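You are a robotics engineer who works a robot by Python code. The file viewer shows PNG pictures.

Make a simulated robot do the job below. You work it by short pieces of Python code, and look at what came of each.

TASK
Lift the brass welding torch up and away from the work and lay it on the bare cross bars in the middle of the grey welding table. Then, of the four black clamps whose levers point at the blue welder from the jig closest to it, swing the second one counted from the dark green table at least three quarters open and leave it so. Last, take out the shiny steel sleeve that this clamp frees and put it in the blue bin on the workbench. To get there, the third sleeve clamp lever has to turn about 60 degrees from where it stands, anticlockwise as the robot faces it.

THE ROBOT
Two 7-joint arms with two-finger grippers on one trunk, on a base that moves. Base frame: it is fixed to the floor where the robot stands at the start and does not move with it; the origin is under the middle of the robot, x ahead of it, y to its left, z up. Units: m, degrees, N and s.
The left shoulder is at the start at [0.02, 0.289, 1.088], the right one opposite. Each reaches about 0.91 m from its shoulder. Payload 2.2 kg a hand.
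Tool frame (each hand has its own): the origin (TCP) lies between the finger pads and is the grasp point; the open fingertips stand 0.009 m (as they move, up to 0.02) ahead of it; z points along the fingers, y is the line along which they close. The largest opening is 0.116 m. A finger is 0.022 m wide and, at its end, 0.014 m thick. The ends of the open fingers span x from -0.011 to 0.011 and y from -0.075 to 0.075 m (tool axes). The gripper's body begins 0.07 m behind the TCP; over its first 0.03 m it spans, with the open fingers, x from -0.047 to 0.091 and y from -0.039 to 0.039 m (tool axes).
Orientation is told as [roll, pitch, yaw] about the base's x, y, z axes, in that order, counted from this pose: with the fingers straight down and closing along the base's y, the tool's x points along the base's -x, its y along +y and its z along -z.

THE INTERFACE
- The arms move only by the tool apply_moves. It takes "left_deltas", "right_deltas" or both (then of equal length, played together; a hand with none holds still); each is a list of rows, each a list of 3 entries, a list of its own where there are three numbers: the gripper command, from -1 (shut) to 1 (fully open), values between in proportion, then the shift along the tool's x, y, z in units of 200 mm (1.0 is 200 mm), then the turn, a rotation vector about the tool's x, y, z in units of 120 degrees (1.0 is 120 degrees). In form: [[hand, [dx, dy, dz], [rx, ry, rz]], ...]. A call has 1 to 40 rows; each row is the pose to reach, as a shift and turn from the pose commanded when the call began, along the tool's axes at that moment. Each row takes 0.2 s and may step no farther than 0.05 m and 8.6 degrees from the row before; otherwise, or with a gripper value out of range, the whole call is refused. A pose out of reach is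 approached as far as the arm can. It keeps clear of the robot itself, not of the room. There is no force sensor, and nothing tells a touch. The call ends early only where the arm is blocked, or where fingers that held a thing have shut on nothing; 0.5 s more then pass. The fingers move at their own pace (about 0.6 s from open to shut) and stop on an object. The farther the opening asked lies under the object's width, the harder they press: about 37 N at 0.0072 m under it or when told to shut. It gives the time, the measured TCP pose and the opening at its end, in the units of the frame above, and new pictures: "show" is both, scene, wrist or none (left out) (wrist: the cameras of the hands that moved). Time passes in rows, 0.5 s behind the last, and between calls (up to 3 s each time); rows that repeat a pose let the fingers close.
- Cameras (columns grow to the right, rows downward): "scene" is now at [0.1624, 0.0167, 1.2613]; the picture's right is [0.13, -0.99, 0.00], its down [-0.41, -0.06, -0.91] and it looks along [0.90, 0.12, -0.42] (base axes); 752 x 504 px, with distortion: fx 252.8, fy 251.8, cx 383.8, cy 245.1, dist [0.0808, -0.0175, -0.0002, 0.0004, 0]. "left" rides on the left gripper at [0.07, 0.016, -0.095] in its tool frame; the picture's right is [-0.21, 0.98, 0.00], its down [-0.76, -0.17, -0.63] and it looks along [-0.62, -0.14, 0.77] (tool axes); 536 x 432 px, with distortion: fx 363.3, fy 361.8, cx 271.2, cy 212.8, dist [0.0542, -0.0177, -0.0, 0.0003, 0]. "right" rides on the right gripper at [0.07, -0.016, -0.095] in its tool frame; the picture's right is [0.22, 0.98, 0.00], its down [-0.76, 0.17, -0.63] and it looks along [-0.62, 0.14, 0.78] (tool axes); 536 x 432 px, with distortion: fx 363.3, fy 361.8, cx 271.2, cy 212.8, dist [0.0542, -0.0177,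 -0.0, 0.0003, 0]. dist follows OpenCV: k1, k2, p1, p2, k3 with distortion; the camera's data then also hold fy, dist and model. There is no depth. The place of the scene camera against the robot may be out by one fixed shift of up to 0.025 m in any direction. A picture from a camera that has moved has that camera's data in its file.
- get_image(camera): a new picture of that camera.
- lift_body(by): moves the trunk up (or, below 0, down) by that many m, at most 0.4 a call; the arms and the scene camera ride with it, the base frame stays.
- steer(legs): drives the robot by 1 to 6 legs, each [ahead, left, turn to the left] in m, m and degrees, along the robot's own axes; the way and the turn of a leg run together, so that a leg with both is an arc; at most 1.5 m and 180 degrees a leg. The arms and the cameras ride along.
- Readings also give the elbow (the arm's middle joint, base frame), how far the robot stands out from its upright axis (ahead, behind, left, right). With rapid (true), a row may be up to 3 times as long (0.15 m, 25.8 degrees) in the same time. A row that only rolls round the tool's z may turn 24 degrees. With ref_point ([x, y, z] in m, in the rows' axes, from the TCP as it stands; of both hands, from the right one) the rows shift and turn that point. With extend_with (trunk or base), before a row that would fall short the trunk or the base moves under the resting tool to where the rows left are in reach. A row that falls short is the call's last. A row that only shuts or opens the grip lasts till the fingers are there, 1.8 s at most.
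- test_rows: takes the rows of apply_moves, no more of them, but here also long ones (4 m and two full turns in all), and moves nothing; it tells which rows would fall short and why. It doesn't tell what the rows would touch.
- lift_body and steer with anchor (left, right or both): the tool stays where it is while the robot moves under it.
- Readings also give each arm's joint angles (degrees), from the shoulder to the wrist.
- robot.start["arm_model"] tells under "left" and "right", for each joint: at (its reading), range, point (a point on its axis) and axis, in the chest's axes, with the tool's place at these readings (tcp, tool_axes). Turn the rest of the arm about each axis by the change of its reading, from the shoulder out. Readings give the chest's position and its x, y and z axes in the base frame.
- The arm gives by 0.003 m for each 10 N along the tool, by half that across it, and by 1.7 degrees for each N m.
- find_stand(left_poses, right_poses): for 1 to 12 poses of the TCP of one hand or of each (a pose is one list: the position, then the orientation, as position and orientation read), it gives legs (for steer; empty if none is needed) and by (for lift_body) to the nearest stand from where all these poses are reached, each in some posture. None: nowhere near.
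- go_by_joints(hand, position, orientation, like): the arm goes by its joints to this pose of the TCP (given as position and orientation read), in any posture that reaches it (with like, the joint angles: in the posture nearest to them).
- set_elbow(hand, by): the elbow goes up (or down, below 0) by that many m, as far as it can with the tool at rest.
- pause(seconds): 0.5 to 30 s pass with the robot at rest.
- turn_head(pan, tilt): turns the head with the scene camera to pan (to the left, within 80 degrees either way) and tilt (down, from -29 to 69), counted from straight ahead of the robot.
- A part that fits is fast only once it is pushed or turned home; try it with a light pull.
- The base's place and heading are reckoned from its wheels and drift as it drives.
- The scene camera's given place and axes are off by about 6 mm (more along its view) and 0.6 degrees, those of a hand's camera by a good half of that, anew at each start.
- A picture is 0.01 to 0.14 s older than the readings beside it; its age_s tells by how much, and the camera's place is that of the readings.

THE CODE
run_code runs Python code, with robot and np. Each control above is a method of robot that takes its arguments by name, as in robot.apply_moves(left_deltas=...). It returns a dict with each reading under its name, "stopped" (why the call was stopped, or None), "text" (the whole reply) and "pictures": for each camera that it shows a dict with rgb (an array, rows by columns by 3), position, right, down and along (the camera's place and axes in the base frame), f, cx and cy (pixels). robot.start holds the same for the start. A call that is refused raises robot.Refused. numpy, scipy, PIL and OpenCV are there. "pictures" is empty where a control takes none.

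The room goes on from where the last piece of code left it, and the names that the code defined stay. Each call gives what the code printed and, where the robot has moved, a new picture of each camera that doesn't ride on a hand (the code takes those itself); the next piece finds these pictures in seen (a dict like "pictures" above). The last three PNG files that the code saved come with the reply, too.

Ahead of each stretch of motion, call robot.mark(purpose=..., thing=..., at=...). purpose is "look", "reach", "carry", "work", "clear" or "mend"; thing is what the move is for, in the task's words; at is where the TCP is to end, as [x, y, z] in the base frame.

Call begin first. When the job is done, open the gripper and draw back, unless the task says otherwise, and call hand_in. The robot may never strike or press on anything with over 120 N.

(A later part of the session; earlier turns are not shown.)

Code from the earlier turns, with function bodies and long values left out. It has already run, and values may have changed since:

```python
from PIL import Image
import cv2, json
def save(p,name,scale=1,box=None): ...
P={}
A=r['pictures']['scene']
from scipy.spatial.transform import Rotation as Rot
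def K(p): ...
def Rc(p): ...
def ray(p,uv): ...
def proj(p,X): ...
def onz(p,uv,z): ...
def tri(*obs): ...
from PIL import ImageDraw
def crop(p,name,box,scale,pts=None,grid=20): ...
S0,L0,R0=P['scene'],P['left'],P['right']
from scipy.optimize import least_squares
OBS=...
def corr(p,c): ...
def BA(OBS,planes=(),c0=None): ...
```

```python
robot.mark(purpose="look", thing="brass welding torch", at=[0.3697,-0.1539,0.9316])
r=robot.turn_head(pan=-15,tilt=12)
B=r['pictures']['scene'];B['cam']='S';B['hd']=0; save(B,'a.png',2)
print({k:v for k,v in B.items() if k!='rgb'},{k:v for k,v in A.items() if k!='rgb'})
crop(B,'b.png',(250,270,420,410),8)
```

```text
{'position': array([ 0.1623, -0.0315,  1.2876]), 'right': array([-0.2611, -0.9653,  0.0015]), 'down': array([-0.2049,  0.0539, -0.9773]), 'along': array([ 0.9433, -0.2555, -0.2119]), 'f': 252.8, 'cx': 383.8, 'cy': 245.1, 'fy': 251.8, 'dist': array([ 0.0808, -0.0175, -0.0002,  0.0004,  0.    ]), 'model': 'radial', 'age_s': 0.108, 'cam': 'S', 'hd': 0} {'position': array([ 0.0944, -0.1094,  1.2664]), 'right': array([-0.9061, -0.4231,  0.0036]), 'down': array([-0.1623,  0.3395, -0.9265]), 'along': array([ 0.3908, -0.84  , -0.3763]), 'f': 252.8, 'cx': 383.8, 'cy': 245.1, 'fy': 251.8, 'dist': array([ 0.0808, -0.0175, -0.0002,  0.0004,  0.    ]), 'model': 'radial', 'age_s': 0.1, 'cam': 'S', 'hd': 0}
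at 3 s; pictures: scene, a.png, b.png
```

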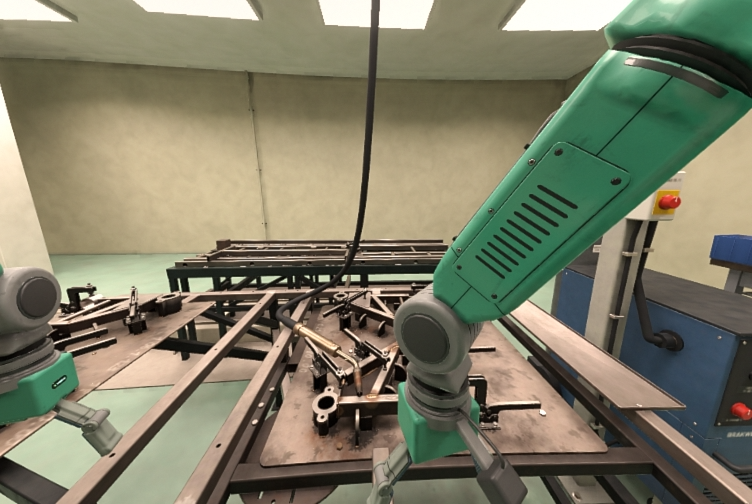

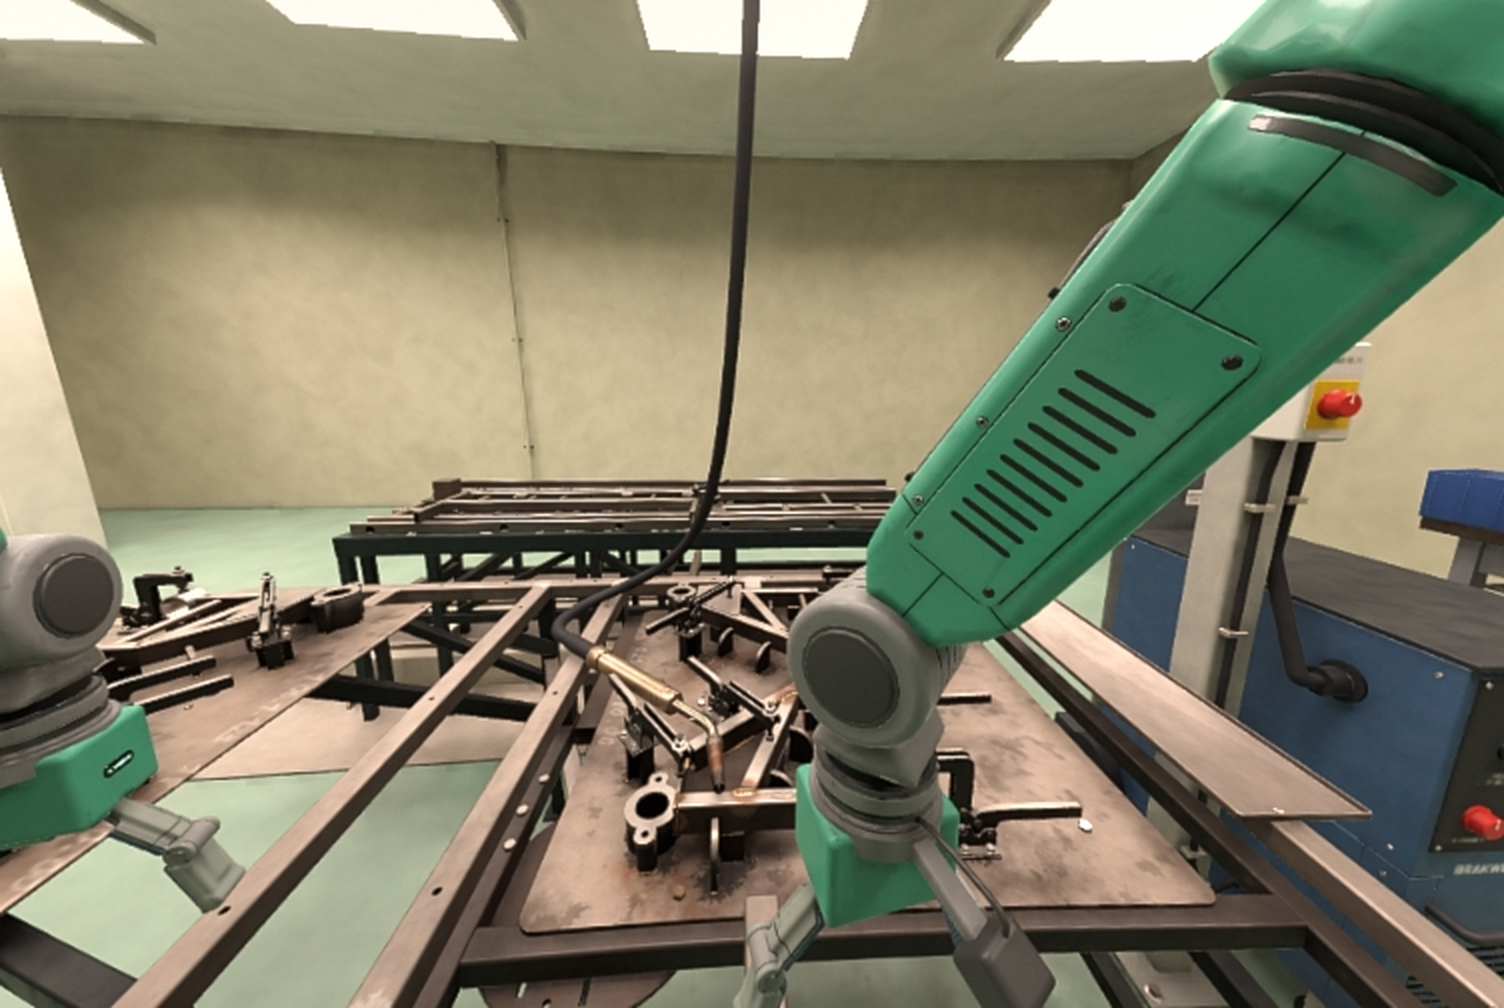

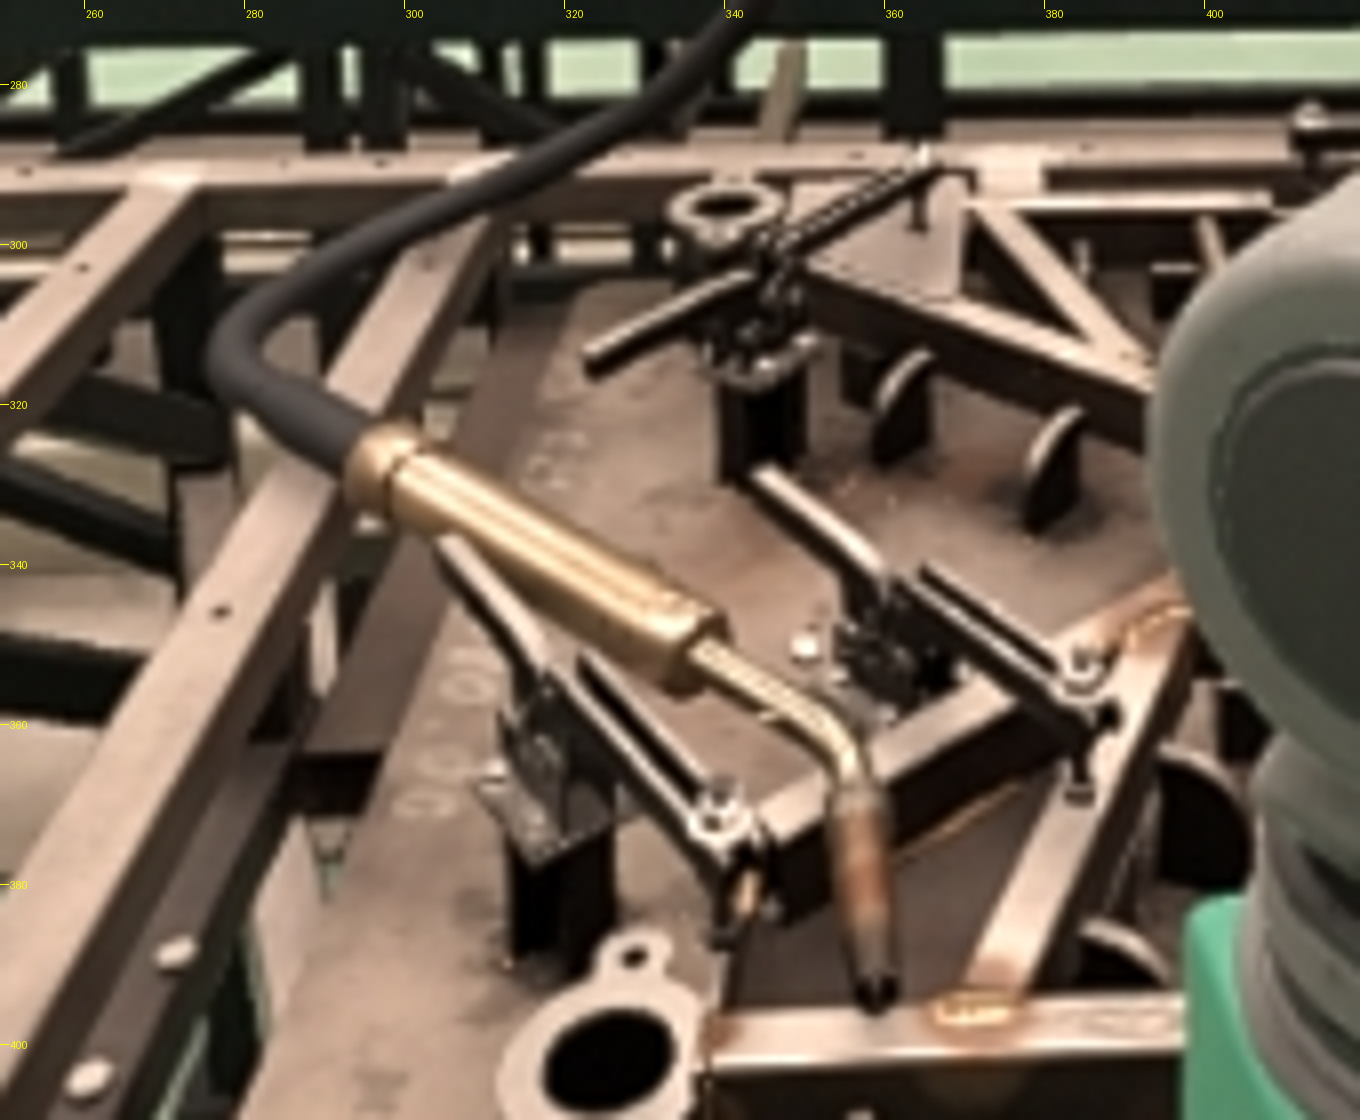

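```python
def px(box,s,x,y): return (box[0]+x/s-.5,box[1]+y/s-.5)
b=lambda x,y:(B,px((250,270),8,x,y))
s=lambda x,y:(S0,px((360,200),7,x,y))
rr=lambda x,y:(R0,px((130,260),6,x,y))
OBS['b1'].append(b(89,1079));OBS['b2'].append(b(175,954)) if False else None
OBS['b1'].pop()
OBS['b2'].append(b(89,1079));OBS['b3'].append(b(175,954))
OBS['f2'].append(b(634,956));OBS['tip'].append(b(878,992))
OBS['h3'].append((B,(218.2,445)));OBS['h2'].append((B,(111.3,454.7)))
OBS['h5']=[s(194,498),b(221,611)]
OBS['h6']=[s(95,236),b(84,267)]
OBS['hf']=[s(556,606),b(697,652)]
OBS['hb']=[s(313,420),b(385,468)]
OBS['nb']=[s(688,752),b(858,803),rr(523,590)]
OBS['bend']=[s(671,698),b(835,735),rr(512,672)]
OBS['lev']=[s(622,484),b(762,472)]
C,X=BA(OBS,[['h1','h2','h3','h4','h5','h6'],['w1','w2','w3','w4'],['b1','b2','b3'],['f1','f2']])
for z in [0.78,0.8,0.82,0.84]:
    print(z,onz(corr(S0,C),OBS['hf'][0][1],z),onz(corr(S0,C),OBS['hb'][0][1],z),proj(corr(R0,C),onz(corr(S0,C),OBS['hf'][0][1],z)))
```

```text
cost 11.99609096316066 158
[[ 0.0034  0.0005 -0.0057]
 [-0.0042  0.0059 -0.0038]
 [ 0.0002  0.0007  0.0004]
 [-0.0037  0.     -0.0084]
 [ 0.0001 -0.0005 -0.001 ]
 [-0.0017  0.0005  0.0009]
 [-0.0004  0.0002 -0.0147]]
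h1 [0.5703 0.3694 0.7194] [0.0025 0.0026 0.0032] [[0.0, 0.0], [0.0, 0.0]]
h2 [0.75   0.3871 0.7194] [0.0038 0.003  0.0032] [[0.1, -0.2], [0.1, -0.1], [0.2, 0.1]]
h3 [0.7077 0.1847 0.7193] [0.0032 0.0021 0.0031] [[0.1, -0.1], [-0.1, 0.0], [0.0, 0.1], [-0.1, 0.1]]
h4 [ 0.486  -0.0219  0.7194] [0.0022 0.0019 0.0032] [[-0.2, -0.0], [-0.1, -0.1]]
stool [0.6608 0.0763 0.5907] [0.0032 0.0021 0.0041] [[0.2, 0.1], [0.1, -0.1], [-0.0, 0.2]]
bolt [ 0.6967 -0.0713  0.6429] [0.0034 0.0023 0.0039] [[0.0, 0.3], [0.2, -0.3], [-0.0, 0.5]]
f1 [ 0.7486 -0.0327  0.6846] [0.0051 0.0023 0.0046] [[-0.1, 0.0], [-0.0, -0.0]]
f2 [ 0.8367 -0.0548  0.6846] [0.0059 0.0024 0.0046] [[0.1, -0.2], [0.1, -0.1], [0.1, -0.0]]
b1 [0.8392 0.1474 0.632 ] [0.006  0.0029 0.0052] [[-0.1, -0.0], [-0.0, -0.0]]
b2 [0.8958 0.1417 0.632 ] [0.0065 0.0028 0.0052] [[-0.1, 0.1], [-0.0, 0.1], [0.1, 0.1]]
b3 [0.9515 0.1206 0.632 ] [0.0071 0.0028 0.0052] [[-0.2, 0.1], [-0.0, 0.1], [0.1, 0.0]]
tip [ 0.7417 -0.1307  0.7339] [0.0055 0.0024 0.0046] [[-0.2, 0.0], [-0.0, 0.1], [0.2, 0.1]]
w1 [0.6089 0.4398 0.7171] [0.0029 0.0031 0.0033] [[-0.3, -0.2], [-0.1, -0.0]]
w2 [0.5994 0.3973 0.7171] [0.0028 0.0028 0.0033] [[-0.1, -0.0], [-0.0, 0.0]]
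w3 [0.5654 0.2391 0.7171] [0.0025 0.0021 0.0032] [[-0.1, -0.2], [-0.0, -0.0]]
w4 [0.5563 0.195  0.7173] [0.0024 0.002  0.0032] [[0.4, 0.1], [0.1, -0.1]]
nut1 [ 0.7934 -0.0838  0.7813] [0.0075 0.0025 0.0046] [[0.7, -1.2], [0.3, -0.3]]
nut2 [ 0.8292 -0.2256  0.7813] [0.0081 0.0032 0.0049] [[-0.3, 0.3], [-0.1, 0.1]]
h5 [1.0488 0.1113 0.7194] [0.0064 0.0029 0.0032] [[0.0, -0.2], [-0.0, 0.1]]
h6 [1.4446 0.2364 0.7194] [0.0117 0.0045 0.0032] [[0.2, -0.2], [-0.1, 0.1]]
hf [ 0.9349 -0.0867  0.7377] [0.0377 0.0046 0.0256] [[0.1, 0.2], [-0.1, -0.2]]
hb [1.1305 0.047  0.7321] [0.0559 0.0047 0.0306] [[0.0, 0.0], [-0.0, -0.0]]
nb [ 0.8284 -0.1369  0.7362] [0.0068 0.0026 0.0048] [[-0.0, 0.2], [-0.3, 0.2], [-0.2, 0.1]]
bend [ 0.8671 -0.1346  0.7375] [0.0074 0.0027 0.0049] [[0.0, -0.0], [-0.1, 0.1], [-0.0, 0.0]]
lev [ 1.0236 -0.1252  0.7625] [0.045  0.0067 0.026 ] [[-0.0, -0.1], [0.0, 0.1]]
0.78 [ 0.8715 -0.0783  0.78  ] [1.0402 0.0439 0.78  ] [[248.0133 404.4891]]
0.8 [ 0.841  -0.0744  0.8   ] [1.0025 0.0426 0.8   ] [[253.7775 410.1667]]
0.82 [ 0.8105 -0.0706  0.82  ] [0.9648 0.0413 0.82  ] [[260.3462 416.6451]]
0.84 [ 0.78   -0.0667  0.84  ] [0.9271 0.0399 0.84  ] [[267.9014 424.1069]]
at 3 s; pictures: none, as the robot has not moved
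```

```python
TH=np.degrees(np.arctan2(*(X['h6']-X['h2'])[[1,0]]));print(TH,np.degrees(np.arctan2(*(X['h1']-X['h4'])[[1,0]]))-90)
TH=-12.2
RT=Rot.from_euler('z',TH,degrees=True)
T=lambda p:RT.inv().apply(p)   # base->table
W=lambda p:RT.apply(p)
for n in X: print(n,T(X[n]))
def top(p,z,name,u=(0.4,1.8),v=(-1.2,0.9),res=0.0015,step=0.1):
    us=np.arange(u[1],u[0],-res);vs=np.arange(v[1],v[0],-res)
    U,V=np.meshgrid(us,vs,indexing='ij');Pw=W(np.c_[U.ravel(),V.ravel(),np.full(U.size,z)])
    c=(Pw-p['position'])@Rc(p);x=c[:,0]/c[:,2];y=c[:,1]/c[:,2];r2=x*x+y*y;k=p['dist']
    f=1+k[0]*r2+k[1]*r2*r2
    mx=p['f']*(x*f+2*k[2]*x*y+k[3]*(r2+2*x*x))+p['cx'];my=p['fy']*(y*f+k[2]*(r2+2*y*y)+2*k[3]*x*y)+p['cy']
    bad=(c[:,2]<=0)|(r2>4);mx[bad]=-9
    im=Image.fromarray(cv2.remap(p['rgb'],mx.reshape(U.shape).astype('f4'),my.reshape(U.shape).astype('f4'),cv2.INTER_CUBIC));d=ImageDraw.Draw(im)
    for a in np.arange(np.ceil(u[0]/step)*step,u[1],step):
        d.text((0,(u[1]-a)/res-5),'%.2f'%a,fill=(255,255,0))
        for bb in np.arange(np.ceil(v[0]/step)*step,v[1],step):
            xx,yy=(v[1]-bb)/res,(u[1]-a)/res; d.ellipse([xx-1,yy-1,xx+1,yy+1],fill=(0,255,255))
    for bb in np.arange(np.ceil(v[0]/step)*step,v[1],step): d.text(((v[1]-bb)/res-10,0),'%.2f'%bb,fill=(255,255,0))
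    im.save(name)
top(corr(S0,C),0.73,'t.png')
top(corr(A,C),0.70,'t2.png',u=(0.2,1.8),v=(-1.6,0.2))
Ac=corr(A,C);Sc=corr(S0,C);Bc=corr(B,C)
print('stool base',T(onz(Sc,(399,460),0)),T(onz(Sc,(399,487),0)),'leg',T(onz(Sc,(142,437),0)))
for uv in [(389,245),(410,234),(430,228),(450,215),(462,203),(480,165),(499,100),(527,0)]:
    o,d=ray(Sc,uv)
    print(uv,[(round(t,1),np.round(proj(Bc,o+d*t)[0],1).tolist()) for t in [0.9,1.1,1.3,1.5,1.8]])
g=B['rgb'].astype(float).mean(2)
for v in [10,40,60,80,100,140,170,200,230]:
    w=np.clip(70-g[v,340:390],0,None);print(v,(w*np.arange(340,390)).sum()/w.sum())
```

```text
-12.241330146911476 -12.156156508395114
h1 [0.4793 0.4816 0.7194]
h2 [0.6512 0.5369 0.7194]
h3 [0.6527 0.3301 0.7193]
h4 [0.4796 0.0813 0.7194]
stool [0.6298 0.2142 0.5907]
bolt [0.6961 0.0775 0.6429]
f1 [0.7386 0.1263 0.6846]
f2 [0.8294 0.1233 0.6846]
b1 [0.7891 0.3214 0.632 ]
b2 [0.8456 0.3278 0.632 ]
b3 [0.9045 0.3189 0.632 ]
tip [0.7526 0.029  0.7339]
w1 [0.5022 0.5586 0.7171]
w2 [0.5019 0.515  0.7171]
w3 [0.5021 0.3532 0.7171]
w4 [0.5025 0.3082 0.7173]
nut1 [0.7931 0.0858 0.7813]
nut2 [ 0.8581 -0.0453  0.7813]
h5 [1.0016 0.3305 0.7194]
h6 [1.362  0.5364 0.7194]
hf [0.9321 0.1128 0.7377]
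hb [1.095  0.2849 0.7321]
nb [0.8386 0.0413 0.7362]
bend [0.8759 0.0517 0.7375]
lev [1.0269 0.094  0.7625]
stool base [0.7475 0.1851 0.    ] [0.6688 0.1621 0.    ] leg [0.4755 1.2581 0.    ]
(389, 245) [(0.9, [275.2, 316.6]), (1.1, [278.0, 315.0]), (1.3, [279.9, 313.8]), (1.5, [281.3, 313.0]), (1.8, [282.8, 312.1])]
(410, 234) [(0.9, [299.1, 300.0]), (1.1, [301.7, 298.5]), (1.3, [303.5, 297.4]), (1.5, [304.8, 296.6]), (1.8, [306.2, 295.8])]
(430, 228) [(0.9, [320.0, 290.3]), (1.1, [322.5, 288.9]), (1.3, [324.2, 287.8]), (1.5, [325.4, 287.1]), (1.8, [326.8, 286.3])]
(450, 215) [(0.9, [338.1, 274.8]), (1.1, [340.5, 273.3]), (1.3, [342.2, 272.4]), (1.5, [343.4, 271.6]), (1.8, [344.7, 270.9])]
(462, 203) [(0.9, [347.5, 262.2]), (1.1, [349.9, 260.9]), (1.3, [351.5, 259.9]), (1.5, [352.7, 259.2]), (1.8, [354.0, 258.4])]
(480, 165) [(0.9, [357.4, 227.8]), (1.1, [359.8, 226.5]), (1.3, [361.4, 225.6]), (1.5, [362.6, 224.9]), (1.8, [363.9, 224.1])]
(499, 100) [(0.9, [362.3, 177.0]), (1.1, [364.7, 175.6]), (1.3, [366.4, 174.7]), (1.5, [367.6, 174.0]), (1.8, [369.0, 173.2])]
(527, 0) [(0.9, [366.6, 111.0]), (1.1, [369.3, 109.5]), (1.3, [371.2, 108.5]), (1.5, [372.5, 107.8]), (1.8, [374.0, 107.0])]
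code8:31: RuntimeWarning: invalid value encountered in scalar divide
  w=np.clip(70-g[v,340:390],0,None);print(v,(w*np.arange(340,390)).sum()/w.sum())
10 nan
40 373.8940092165899
60 372.9507772020725
80 371.94674556213016
100 370.3404634581105
140 368.0461997019374
170 365.67682926829264
200 362.8998589562765
230 358.53950953678475
at 3 s; pictures: t.png, t2.png
```

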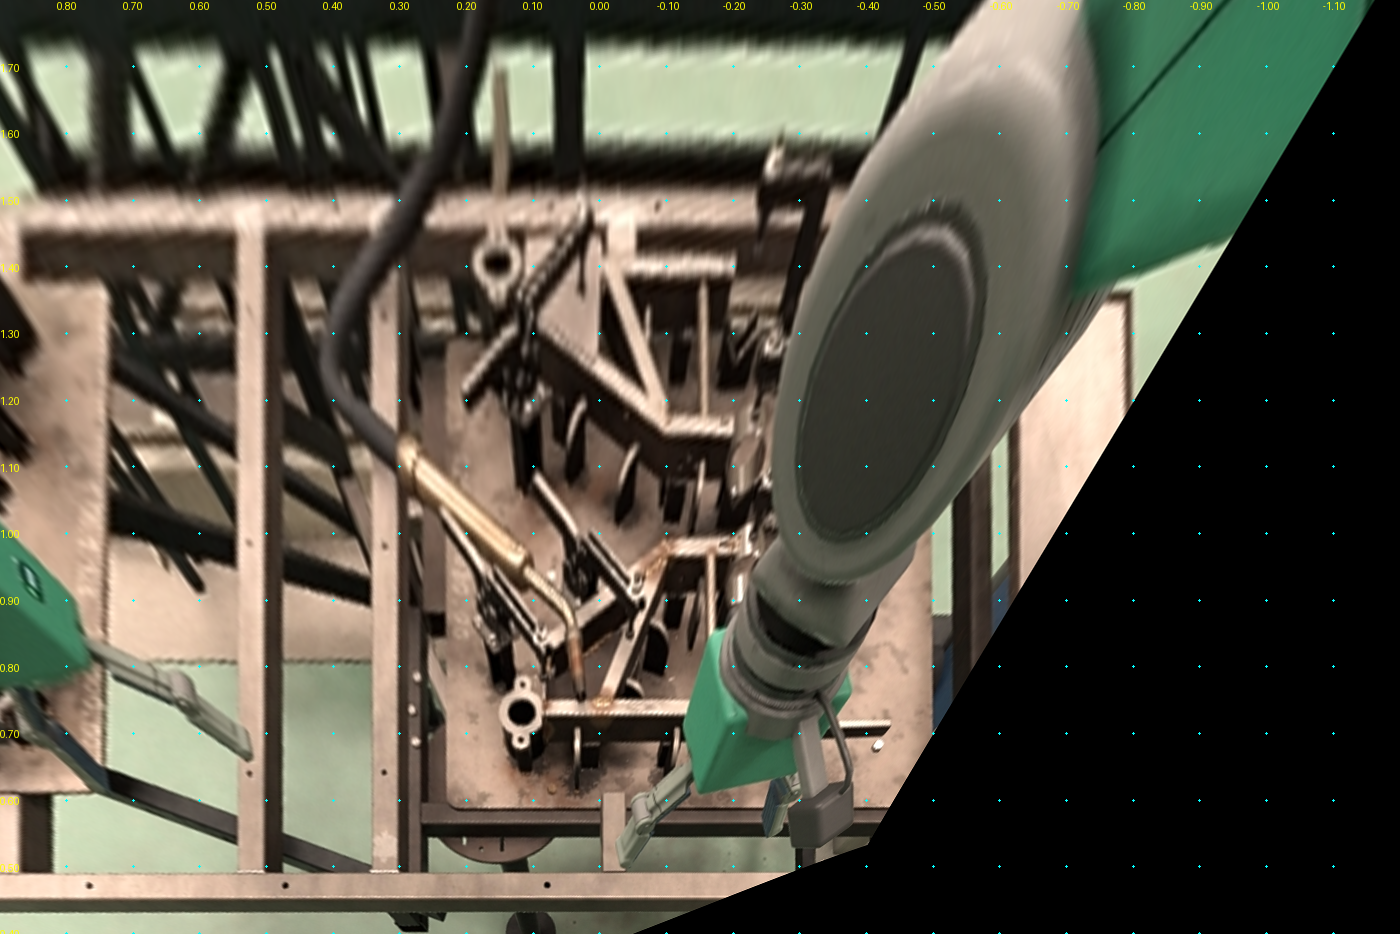

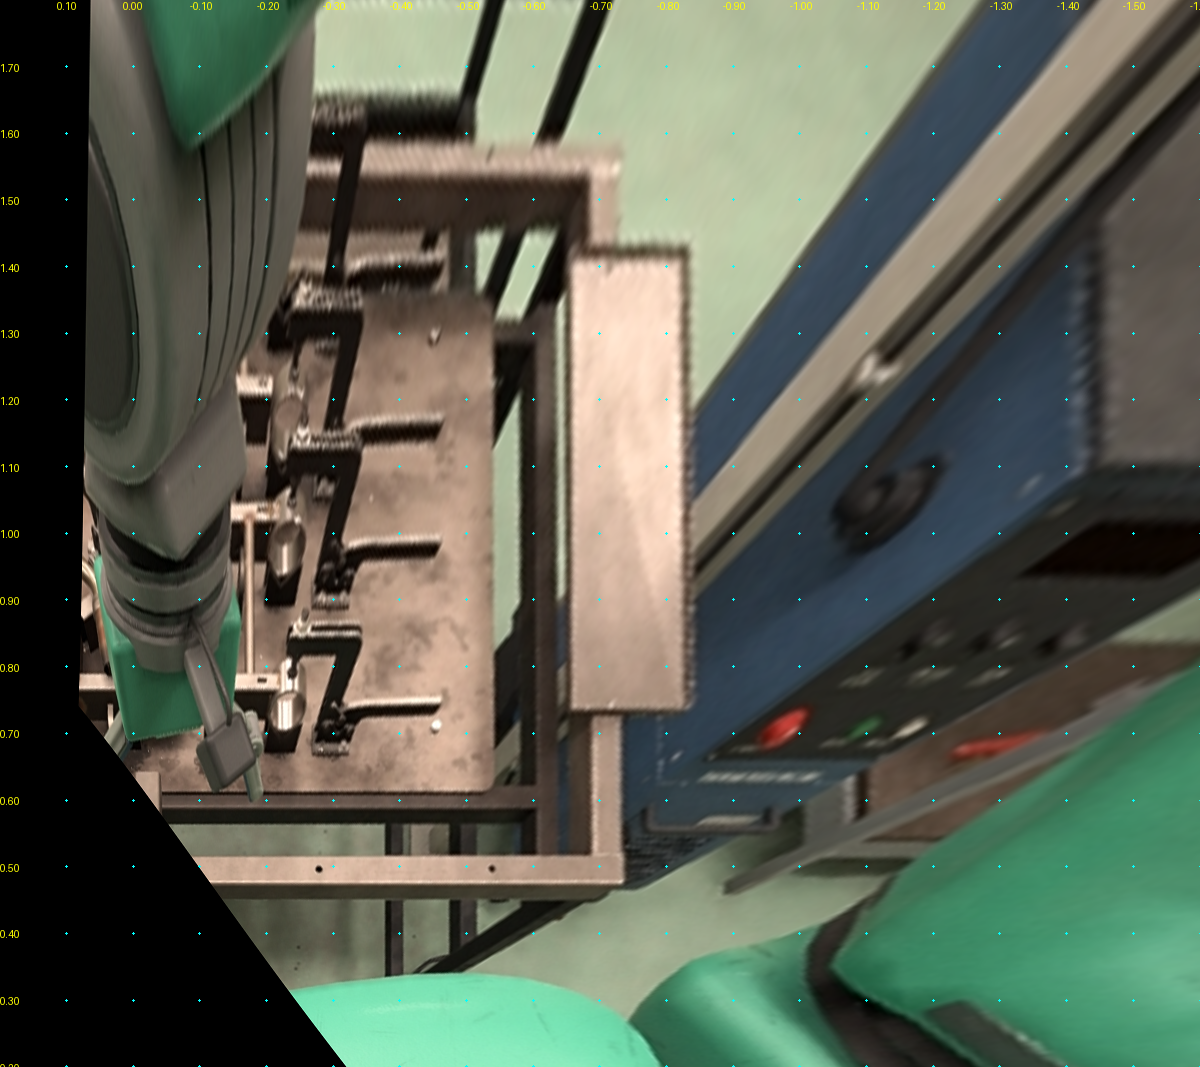

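```python
robot.mark(purpose="look", thing="room in front of the grey welding table", at=[0.3697,-0.1539,0.9316])
r=robot.turn_head(pan=-5,tilt=66)
D=r['pictures']['scene'];D['cam']='S';D['hd']=0; save(D,'a.png',2)
print({k:v for k,v in D.items() if k!='rgb'})
```

```text
{'position': array([ 0.1289, -0.0068,  1.2002]), 'right': array([-0.086 , -0.9963,  0.0009]), 'down': array([-0.8403,  0.072 , -0.5372]), 'along': array([ 0.5352, -0.0469, -0.8434]), 'f': 252.8, 'cx': 383.8, 'cy': 245.1, 'fy': 251.8, 'dist': array([ 0.0808, -0.0175, -0.0002,  0.0004,  0.    ]), 'model': 'radial', 'age_s': 0.1, 'cam': 'S', 'hd': 0}
at 5 s; pictures: scene, a.png
```

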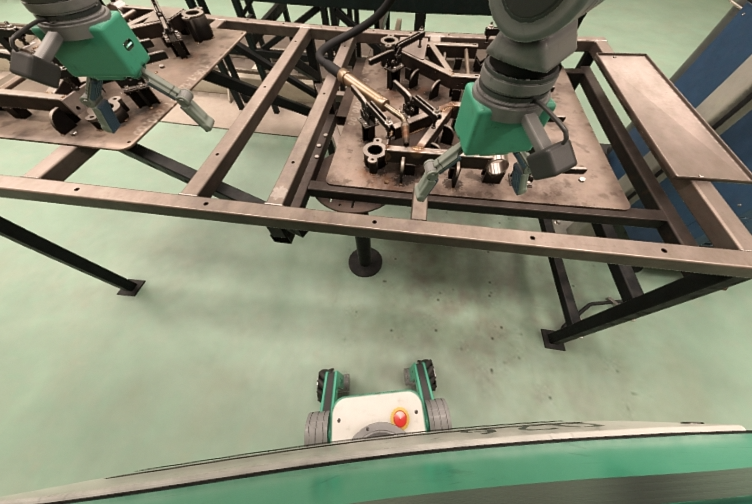

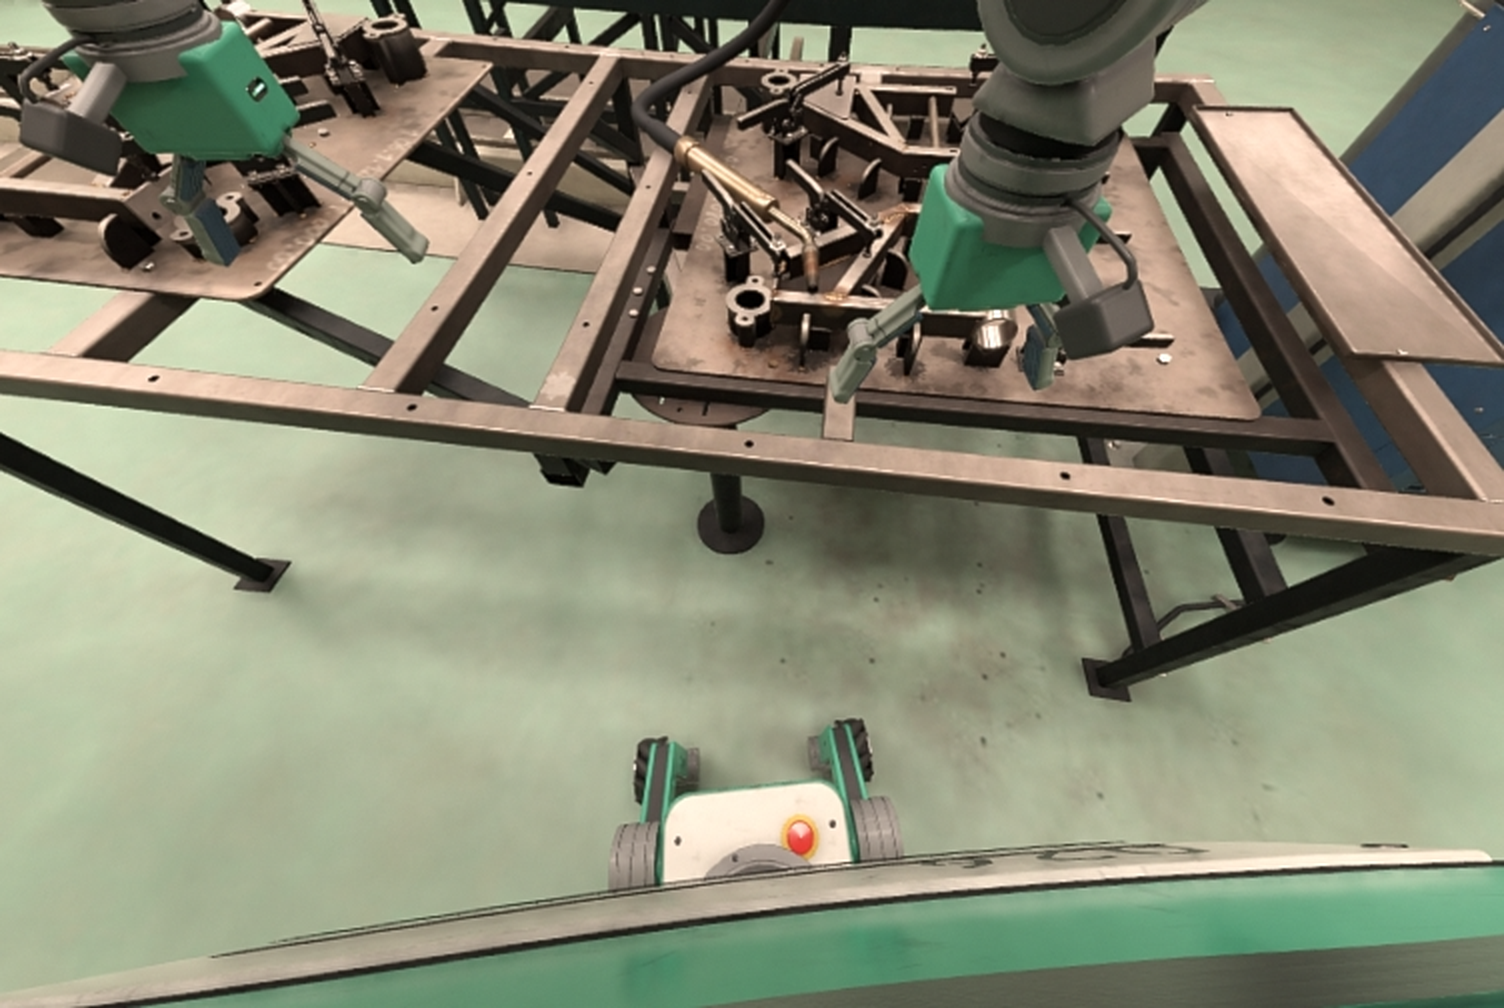

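```python
a=lambda x,y:(A,px((110,230),6,x,y))
d2=lambda x,y:(D,px((0,0),2,x,y))
OBS['h1'].append(d2(411.5,407));OBS['h2'].append(d2(434.5,309));OBS['h3'].append(d2(585,324));OBS['h4'].append(d2(749,443.5))
OBS['h5'].append(d2(648,187));OBS['f1'].append(d2(746,318.5));OBS['f2'].append(d2(755,280.5))
OBS['h7']=[d2(1065,475.5),a(1096,1093)]
OBS['h8']=[d2(1328.5,500),(A,(369.3,340.5))]
OBS['bolt2']=[(S0,(699,413.5)),a(1147,580),(B,(542.3,412.2)),d2(1164.5,358.5)]
OBS['l1']=[(S0,(700.8,404.8)),a(1118,553),(B,(540.3,404.3)),d2(1172,341)]
PL=[['h1','h2','h3','h4','h5','h6','h7','h8'],['w1','w2','w3','w4'],['b1','b2','b3'],['f1','f2'],['bolt','bolt2']]
C,X=BA(OBS,PL)
for n in X: print(n,T(X[n]))
Ac=corr(A,C);Sc=corr(S0,C);Bc=corr(B,C);Dc=corr(D,C)
for nm,xy,z in [('base1 near-left',(826,868),.637),('base1 near-right',(952,785),.637),('base1 far-left',(778,822),.637),('base2 nl',(597,642),.637),('base3 nl',(468,520),.637),('vb1 nl',(622,997),.637),('vb1 nr',(754,908),.637),('vb2 nl',(408,733),.637),('vb3 nl',(293,587),.637),
 ('l1',(1118,553),.70),('l2',(884,405),.70),('l3',(746,316),.70),('l4',(595,216),.7),('l1',(1118,553),.715),('l3',(746,316),.715),('s1',(651,855),.70),('s2',(428,617),.70),('s3',(305,487),.70)]:
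    print(nm,T(onz(Ac,a(*xy)[1],z)))
print('wheels',onz(Dc,(324,369),0.06),onz(Dc,(427,360),0.06))
print('low bar',[T(tri((Dc,(283,238)),(Sc,(314,415)),(corr(L0,C),(205,12)))[0])])
crop(D,'d.png',(300,40,480,180),7)
```

```text
cost 15.843529824628039 200
[[ 0.0074  0.0035 -0.0057]
 [-0.0004  0.0052 -0.0022]
 [ 0.0002  0.0009  0.0005]
 [-0.0039 -0.0003 -0.0085]
 [ 0.0001 -0.0007 -0.0011]
 [-0.0031  0.0007  0.0012]
 [-0.001   0.0031 -0.014 ]]
h1 [0.5704 0.3691 0.7202] [0.0024 0.0026 0.0031] [[-0.0, 0.0], [0.0, 0.0], [0.1, 0.0]]
h2 [0.7496 0.3866 0.7202] [0.0036 0.0029 0.0031] [[0.1, 0.0], [0.0, -0.2], [0.2, 0.0], [-0.2, -0.4]]
h3 [0.7075 0.1847 0.7201] [0.0031 0.002  0.0031] [[0.0, -0.1], [-0.1, 0.1], [0.1, 0.0], [-0.3, -0.1], [0.4, 0.2]]
h4 [ 0.4857 -0.022   0.7202] [0.0021 0.0019 0.0031] [[-0.1, -0.2], [-0.1, -0.1], [-0.1, 0.2]]
stool [0.6608 0.0763 0.5917] [0.0031 0.002  0.004 ] [[0.2, 0.2], [0.1, -0.1], [-0.0, 0.2]]
bolt [ 0.6967 -0.0711  0.6437] [0.0034 0.0022 0.0038] [[0.1, 0.3], [0.2, -0.3], [-0.0, 0.5]]
f1 [ 0.7473 -0.0331  0.6864] [0.0047 0.0021 0.0044] [[0.1, 0.1], [-0.2, -0.0], [-0.5, 0.0]]
f2 [ 0.8355 -0.0548  0.6863] [0.0054 0.0022 0.0044] [[0.2, -0.1], [0.2, 0.0], [0.1, 0.0], [0.1, -0.0]]
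b1 [0.8393 0.1475 0.6331] [0.0057 0.0026 0.005 ] [[-0.1, 0.0], [-0.1, 0.0]]
b2 [0.8959 0.1417 0.6331] [0.0061 0.0024 0.005 ] [[-0.1, 0.2], [-0.0, 0.2], [0.0, 0.1]]
b3 [0.9518 0.1207 0.6331] [0.0066 0.0023 0.005 ] [[-0.2, 0.2], [-0.0, 0.1], [0.1, 0.0]]
tip [ 0.7407 -0.1306  0.7351] [0.0052 0.0023 0.0044] [[-0.1, 0.0], [0.0, 0.0], [0.1, 0.0]]
w1 [0.6091 0.4394 0.7176] [0.0027 0.0031 0.0032] [[-0.2, -0.1], [-0.1, 0.0]]
w2 [0.5995 0.3969 0.7176] [0.0026 0.0028 0.0032] [[-0.1, 0.1], [-0.0, 0.0]]
w3 [0.5656 0.2389 0.7176] [0.0024 0.002  0.0032] [[-0.1, -0.2], [-0.1, -0.0]]
w4 [0.5565 0.1949 0.7177] [0.0023 0.002  0.0032] [[0.4, 0.0], [0.1, -0.1]]
nut1 [ 0.7927 -0.0837  0.7823] [0.0074 0.0023 0.0045] [[0.7, -1.3], [0.3, -0.3]]
nut2 [ 0.828  -0.2253  0.7824] [0.0077 0.0031 0.0047] [[-0.2, 0.2], [-0.1, 0.1]]
h5 [1.0493 0.1114 0.7202] [0.0058 0.0022 0.0031] [[0.0, -0.0], [-0.0, 0.2], [0.0, -0.2]]
h6 [1.4502 0.2375 0.7202] [0.0098 0.0031 0.0031] [[0.1, -0.2], [-0.1, 0.1]]
hf [ 0.9377 -0.0871  0.7367] [0.0373 0.0043 0.025 ] [[0.1, 0.2], [-0.1, -0.2]]
hb [1.1307 0.047  0.7337] [0.0557 0.0043 0.0301] [[0.0, 0.0], [-0.0, -0.0]]
nb [ 0.8276 -0.1368  0.7373] [0.0064 0.0024 0.0047] [[0.0, 0.1], [-0.3, 0.2], [-0.2, 0.1]]
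bend [ 0.8664 -0.1345  0.7385] [0.0069 0.0025 0.0048] [[0.1, -0.0], [-0.1, 0.1], [-0.0, 0.0]]
lev [ 1.0267 -0.1256  0.7618] [0.0445 0.0064 0.0255] [[-0.0, -0.1], [0.0, 0.1]]
h7 [ 0.4117 -0.3657  0.7202] [0.0024 0.0037 0.0031] [[0.1, 0.0], [-0.1, 0.0]]
h8 [ 0.3597 -0.6111  0.7202] [0.0024 0.0054 0.0031] [[-0.1, 0.1], [0.1, -0.2]]
bolt2 [ 0.65   -0.6438  0.6437] [0.0034 0.0058 0.0039] [[-0.1, 0.1], [0.1, 0.1], [0.0, -0.2], [0.0, -0.1]]
l1 [ 0.6251 -0.6029  0.7011] [0.0065 0.0086 0.0072] [[-0.1, -0.1], [0.2, 0.2], [-0.2, 0.1], [0.3, -0.1]]
h1 [0.4795 0.4813 0.7202]
h2 [0.6509 0.5363 0.7202]
h3 [0.6525 0.33   0.7201]
h4 [0.4794 0.0811 0.7202]
stool [0.6298 0.2143 0.5917]
bolt [0.696  0.0777 0.6437]
f1 [0.7374 0.1256 0.6864]
f2 [0.8282 0.123  0.6863]
b1 [0.7892 0.3215 0.6331]
b2 [0.8458 0.3278 0.6331]
b3 [0.9048 0.3191 0.6331]
tip [0.7516 0.0289 0.7351]
w1 [0.5025 0.5582 0.7176]
w2 [0.5021 0.5147 0.7176]
w3 [0.5023 0.353  0.7176]
w4 [0.5028 0.3081 0.7177]
nut1 [0.7925 0.0857 0.7823]
nut2 [ 0.8569 -0.0452  0.7824]
h5 [1.002  0.3306 0.7202]
h6 [1.3673 0.5386 0.7202]
hf [0.9349 0.1131 0.7367]
hb [1.0952 0.2849 0.7337]
nb [0.8378 0.0412 0.7373]
bend [0.8753 0.0517 0.7385]
lev [1.03   0.0942 0.7618]
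h7 [ 0.4797 -0.2705  0.7202]
h8 [ 0.4807 -0.5213  0.7202]
bolt2 [ 0.7714 -0.4919  0.6437]
l1 [ 0.7384 -0.4572  0.7011]
base1 near-left [ 0.7314 -0.289   0.637 ]
base1 near-right [ 0.7297 -0.3484  0.637 ]
base1 far-left [ 0.7759 -0.2886  0.637 ]
base2 nl [ 0.9796 -0.2901  0.637 ]
base3 nl [ 1.1586 -0.2901  0.637 ]
vb1 nl [ 0.7365 -0.2084  0.637 ]
vb1 nr [ 0.7363 -0.2601  0.637 ]
vb2 nl [ 0.9833 -0.2089  0.637 ]
vb3 nl [ 1.1663 -0.2114  0.637 ]
l1 [ 0.7414 -0.4581  0.7   ]
l2 [ 0.9794 -0.4578  0.7   ]
l3 [ 1.1589 -0.4596  0.7   ]
l4 [ 1.4051 -0.4645  0.7   ]
l1 [ 0.7241 -0.4479  0.715 ]
l3 [ 1.1302 -0.4493  0.715 ]
s1 [ 0.7324 -0.2294  0.7   ]
s2 [ 0.9766 -0.2287  0.7   ]
s3 [ 1.1562 -0.2287  0.7   ]
wheels [0.2741 0.2068 0.06  ] [ 0.2701 -0.2064  0.06  ]
low bar [array([0.4751, 0.3374, 0.6047])]
at 5 s; pictures: d.png
```

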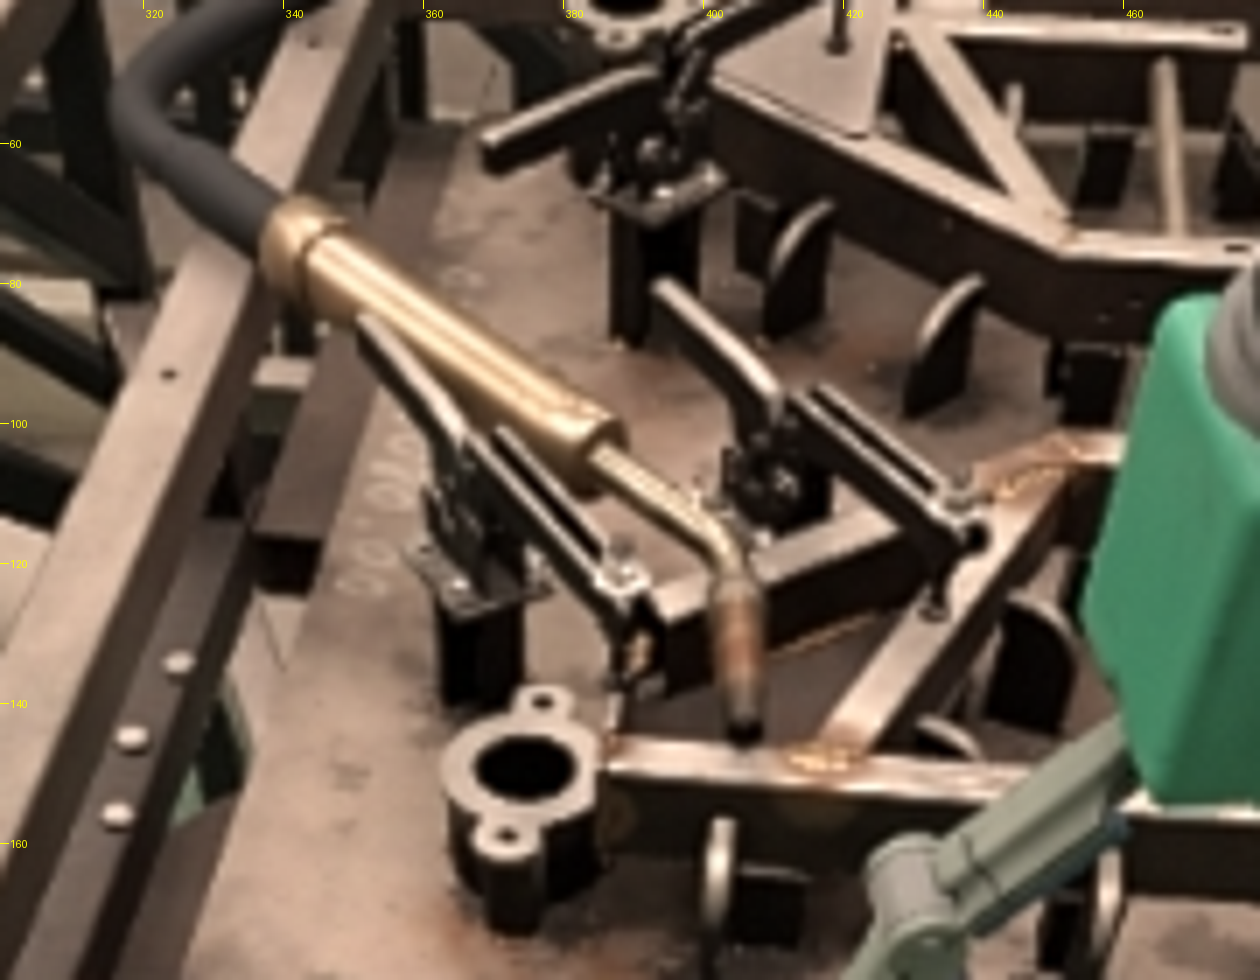

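```python
dd=lambda x,y:(D,px((300,40),7,x,y))
OBS['hf'].append(dd(592,452));OBS['hb'].append(dd(308,245));OBS['lev'].append(dd(662,286));OBS['tip'].append(dd(746,726));OBS['lev1']=[s(364,484),b(443,540),dd(362,318)]
import io,contextlib
with contextlib.redirect_stdout(io.StringIO()): C,X=BA(OBS,PL)
for n in ['hf','hb','lev','lev1','tip']: print(n,T(X[n]))
R_DOWN=np.diag([-1.,1,-1])
def o2R(o): return Rot.from_euler('xyz',o,degrees=True).as_matrix()@R_DOWN
def R2o(R): return Rot.from_matrix(R@R_DOWN.T).as_euler('xyz',degrees=True)
def Rz(a): return Rot.from_euler('z',a,degrees=True).as_matrix()
def Ry(a): return Rot.from_euler('y',a,degrees=True).as_matrix()
def Rx(a): return Rot.from_euler('x',a,degrees=True).as_matrix()
def wp(p,R): return list(map(float,np.r_[W(p),R2o(Rz(TH)@R)]))
for tilt in [0,30,50,70]:
    R=Ry(-tilt)@R_DOWN
    r=robot.find_stand(right_poses=[wp([1.17,-0.23,0.70],R)]);print(tilt,R[:,2],r['text'])
for tilt in [0,30]:
    R=Rz(45)@Ry(-tilt)@R_DOWN
    r=robot.find_stand(right_poses=[wp([1.0,0.18,0.736],R)]);print('torch R',tilt,r['text'])
    r=robot.find_stand(left_poses=[wp([1.0,0.18,0.736],R)]);print('torch L',tilt,r['text'])
```

```text
hf [0.9285 0.1128 0.741 ]
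hb [1.069  0.2754 0.7485]
lev [1.0305 0.094  0.7614]
lev1 [0.9821 0.2268 0.7619]
tip [0.7516 0.0289 0.7354]
0 [ 0.  0. -1.] legs: [[0.3, -0.225, 0.0], [0.0, 0.0, 60.0]]
by: -0.1
30 [ 0.5    0.    -0.866] legs: [[0.375, 0.0, 0.0], [0.0, 0.0, 15.0]]
by: -0.1
50 [ 0.766   0.     -0.6428] legs: [[0.375, 0.0, 0.0], [0.0, 0.0, 15.0]]
by: 0.0
70 [ 0.9397  0.     -0.342 ] legs: [[0.3, -0.075, 0.0], [0.0, 0.0, 15.0]]
by: -0.1
torch R 0 legs: [[0.375, 0.15, 0.0], [0.0, 0.0, 15.0]]
by: -0.1
torch L 0 legs: [[0.375, 0.0, 0.0], [0.0, 0.0, -30.0]]
by: -0.1
torch R 30 legs: [[0.375, 0.15, 0.0]]
by: 0.0
torch L 30 legs: [[0.3, -0.075, 0.0], [0.0, 0.0, -30.0]]
by: 0.0
at 5 s; pictures: scene
```

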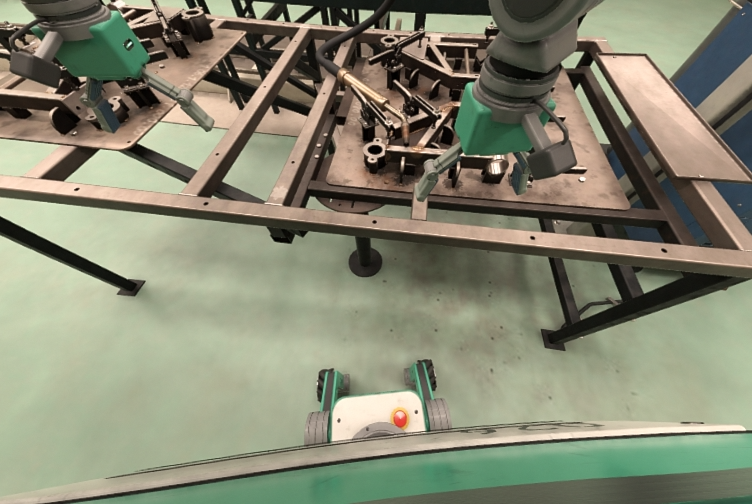

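```python
AM=robot.start['arm_model']
def rotm(ax,a):
    ax=np.asarray(ax,float);ax=ax/np.linalg.norm(ax);Kx=np.array([[0,-ax[2],ax[1]],[ax[2],0,-ax[0]],[-ax[1],ax[0],0]])
    return np.eye(3)+np.sin(a)*Kx+(1-np.cos(a))*Kx@Kx
def fk(h,q):
    m=AM[h];R=np.eye(3);t=np.zeros(3);pts=[]
    for i in range(7):
        p=np.array(m['point'][i]);pts.append(R@p+t)
        Ri=rotm(m['axis'][i],np.radians(q[i]-m['at'][i]));t=R@(p-Ri@p)+t;R=R@Ri
    return R@np.array(m['tcp'])+t,R@np.array(m['tool_axes']).T,np.array(pts)
def ik(h,p,R,q0):
    lo,hi=np.array(AM[h]['range']).T
    def f(q):
        a,b_,_=fk(h,q);return np.r_[(a-p)*1000,Rot.from_matrix(b_@R.T).as_rotvec()*200,(q-q0)*0.01]
    s_=least_squares(f,np.clip(q0,lo+1,hi-1),bounds=(lo,hi));return s_.x,np.linalg.norm(s_.fun[:3]),np.linalg.norm(s_.fun[3:6])/200*57.3
for e in [2,10,20,30,40,50,60]:
    q=np.array(AM['right']['at']);q[3]=e;pts=fk('right',q)[2];print(e,np.linalg.norm(pts[5]-pts[1]))
def ikT(h,st,p,R,q0=None):
    u,v,ph,z=st
    pc=Rz(-ph)@(np.array(p)-[u,v,z])-[0.008,0,0];q,e,e2=ik(h,pc,Rz(-ph)@R,np.array(AM[h]['at']) if q0 is None else q0)
    w=pc-0.2075*(Rz(-ph)@R)[:,2];return np.round(q),round(e,1),round(e2,1),round(np.linalg.norm(w-AM[h]['point'][1]),3)
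for uu in [1.1,1.17,1.22,1.3]:
  for vv in [-0.23,-0.44]:
    r=robot.find_stand(right_poses=[wp([uu,vv,0.70],R_DOWN)]);print(uu,vv,r['text'].replace('\n',' '), T([r['legs'][0][0]-.004,r['legs'][0][1],0]) if r.get('legs') else None)
```

```text
2 0.700905958113326
10 0.7027090912453214
20 0.7001568428024754
30 0.692284533567373
40 0.6791523733237037
50 0.6608608321220534
60 0.637549924822225
1.1 -0.23 legs: [[0.375, 0.0, 0.0], [0.0, 0.0, 30.0]] by: 0.0 [0.3626 0.0784 0.    ]
1.1 -0.44 legs: [[0.3, -0.225, 0.0], [0.0, 0.0, 30.0]] by: -0.1 [ 0.3369 -0.1574  0.    ]
1.17 -0.23 legs: [[0.3, -0.225, 0.0], [0.0, 0.0, 60.0]] by: -0.1 [ 0.3369 -0.1574  0.    ]
1.17 -0.44 legs: [[0.3, -0.3, 0.0], [0.0, 0.0, 60.0]] by: -0.1 [ 0.3527 -0.2307  0.    ]
1.22 -0.23 legs: [[0.3, -0.3, 0.0], [0.0, 0.0, 60.0]] by: -0.1 [ 0.3527 -0.2307  0.    ]
1.22 -0.44 legs: [[0.3, -0.3, 0.0], [0.0, 0.0, 60.0]] by: -0.1 [ 0.3527 -0.2307  0.    ]
1.3 -0.23 legs: [[0.3, -0.3, 0.0], [0.0, 0.0, 60.0]] by: -0.2 [ 0.3527 -0.2307  0.    ]
1.3 -0.44 legs: None by: None None
at 5 s; pictures: scene
```

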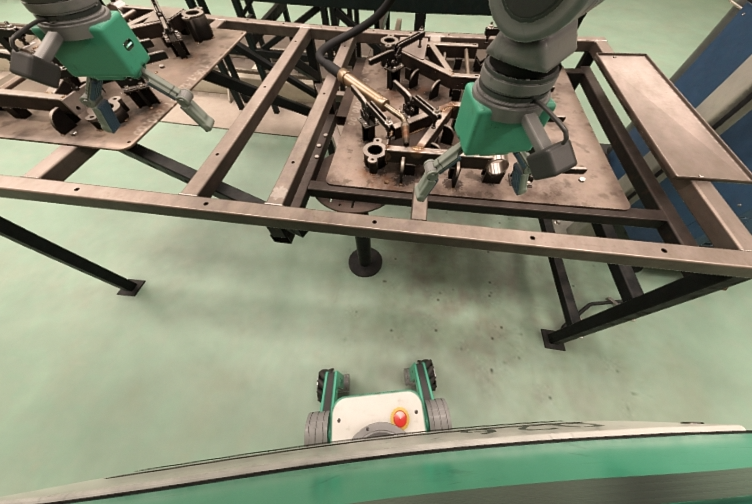

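```python
ST=dict(robot.start)
def upd(r):
    for k,v in r.items():
        if k not in('pictures',): ST[k]=v
    return r
def tag(p,c):
    p['cam']=c;p['hd']=ST['robot x, y, heading'][2];return p
def leg_to(x,y,h,frm=None):
    x0,y0,h0=ST['robot x, y, heading'] if frm is None else frm
    dh=(h-h0+180)%360-180;d=Rz(-(h0+dh/2))@np.array([x-x0,y-y0,0]);k=np.sinc(np.radians(dh/2)/np.pi)
    return [float(d[0]/k),float(d[1]/k),float(dh)]
g=W([0.315,0.08,0])
robot.mark(purpose="reach", thing="brass welding torch", at=W([0.885,0.305,0.938]).tolist())
upd(robot.turn_head(pan=15,tilt=40))
r=upd(robot.steer(legs=[leg_to(g[0],g[1],TH-8)]))
print(r['text'],T([*r['robot x, y, heading'][:2],0]))
S1=tag(r['pictures']['scene'],'S')
L1=tag(robot.get_image(camera='left')['pictures']['left'],'L');R1=tag(robot.get_image(camera='right')['pictures']['right'],'R')
save(S1,'s.png',2);save(L1,'l.png',2);save(R1,'r.png',2)
```

```text
time: 8.5
left_position: [0.9337, 0.0964, 0.9374]
left_orientation: [0.1, 0.0, -21.3]
left_opening: 0.1143
left_joint angles: [142.4, -0.9, -2.8, 96.1, 3.3, -46.2, -4.0]
left_elbow: [0.6763, 0.176, 1.3604]
right_position: [0.6136, -0.2678, 0.9323]
right_orientation: [-0.1, 0.0, -21.2]
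right_opening: 0.1147
right_joint angles: [155.4, 0.6, 25.0, 126.1, -19.9, -33.0, 39.6]
right_elbow: [0.4119, -0.3214, 1.4103]
trunk travel left (down, up): [-0.232, 0.258]
robot x, y, heading: [0.3259, 0.0065, -21.4]
stands out: [0.583, 0.312, 0.377, 0.353]
chest position: [0.3306, 0.0092, 1.0877]
chest axes: [[0.9318, -0.3629, -0.0031], [0.3629, 0.9318, -0.0008], [0.0032, -0.0004, 1.0]]
head pan, tilt: [15.1, 40.0] [0.3172 0.0752 0.    ]
at 8 s; pictures: scene, s.png, l.png, r.png
```

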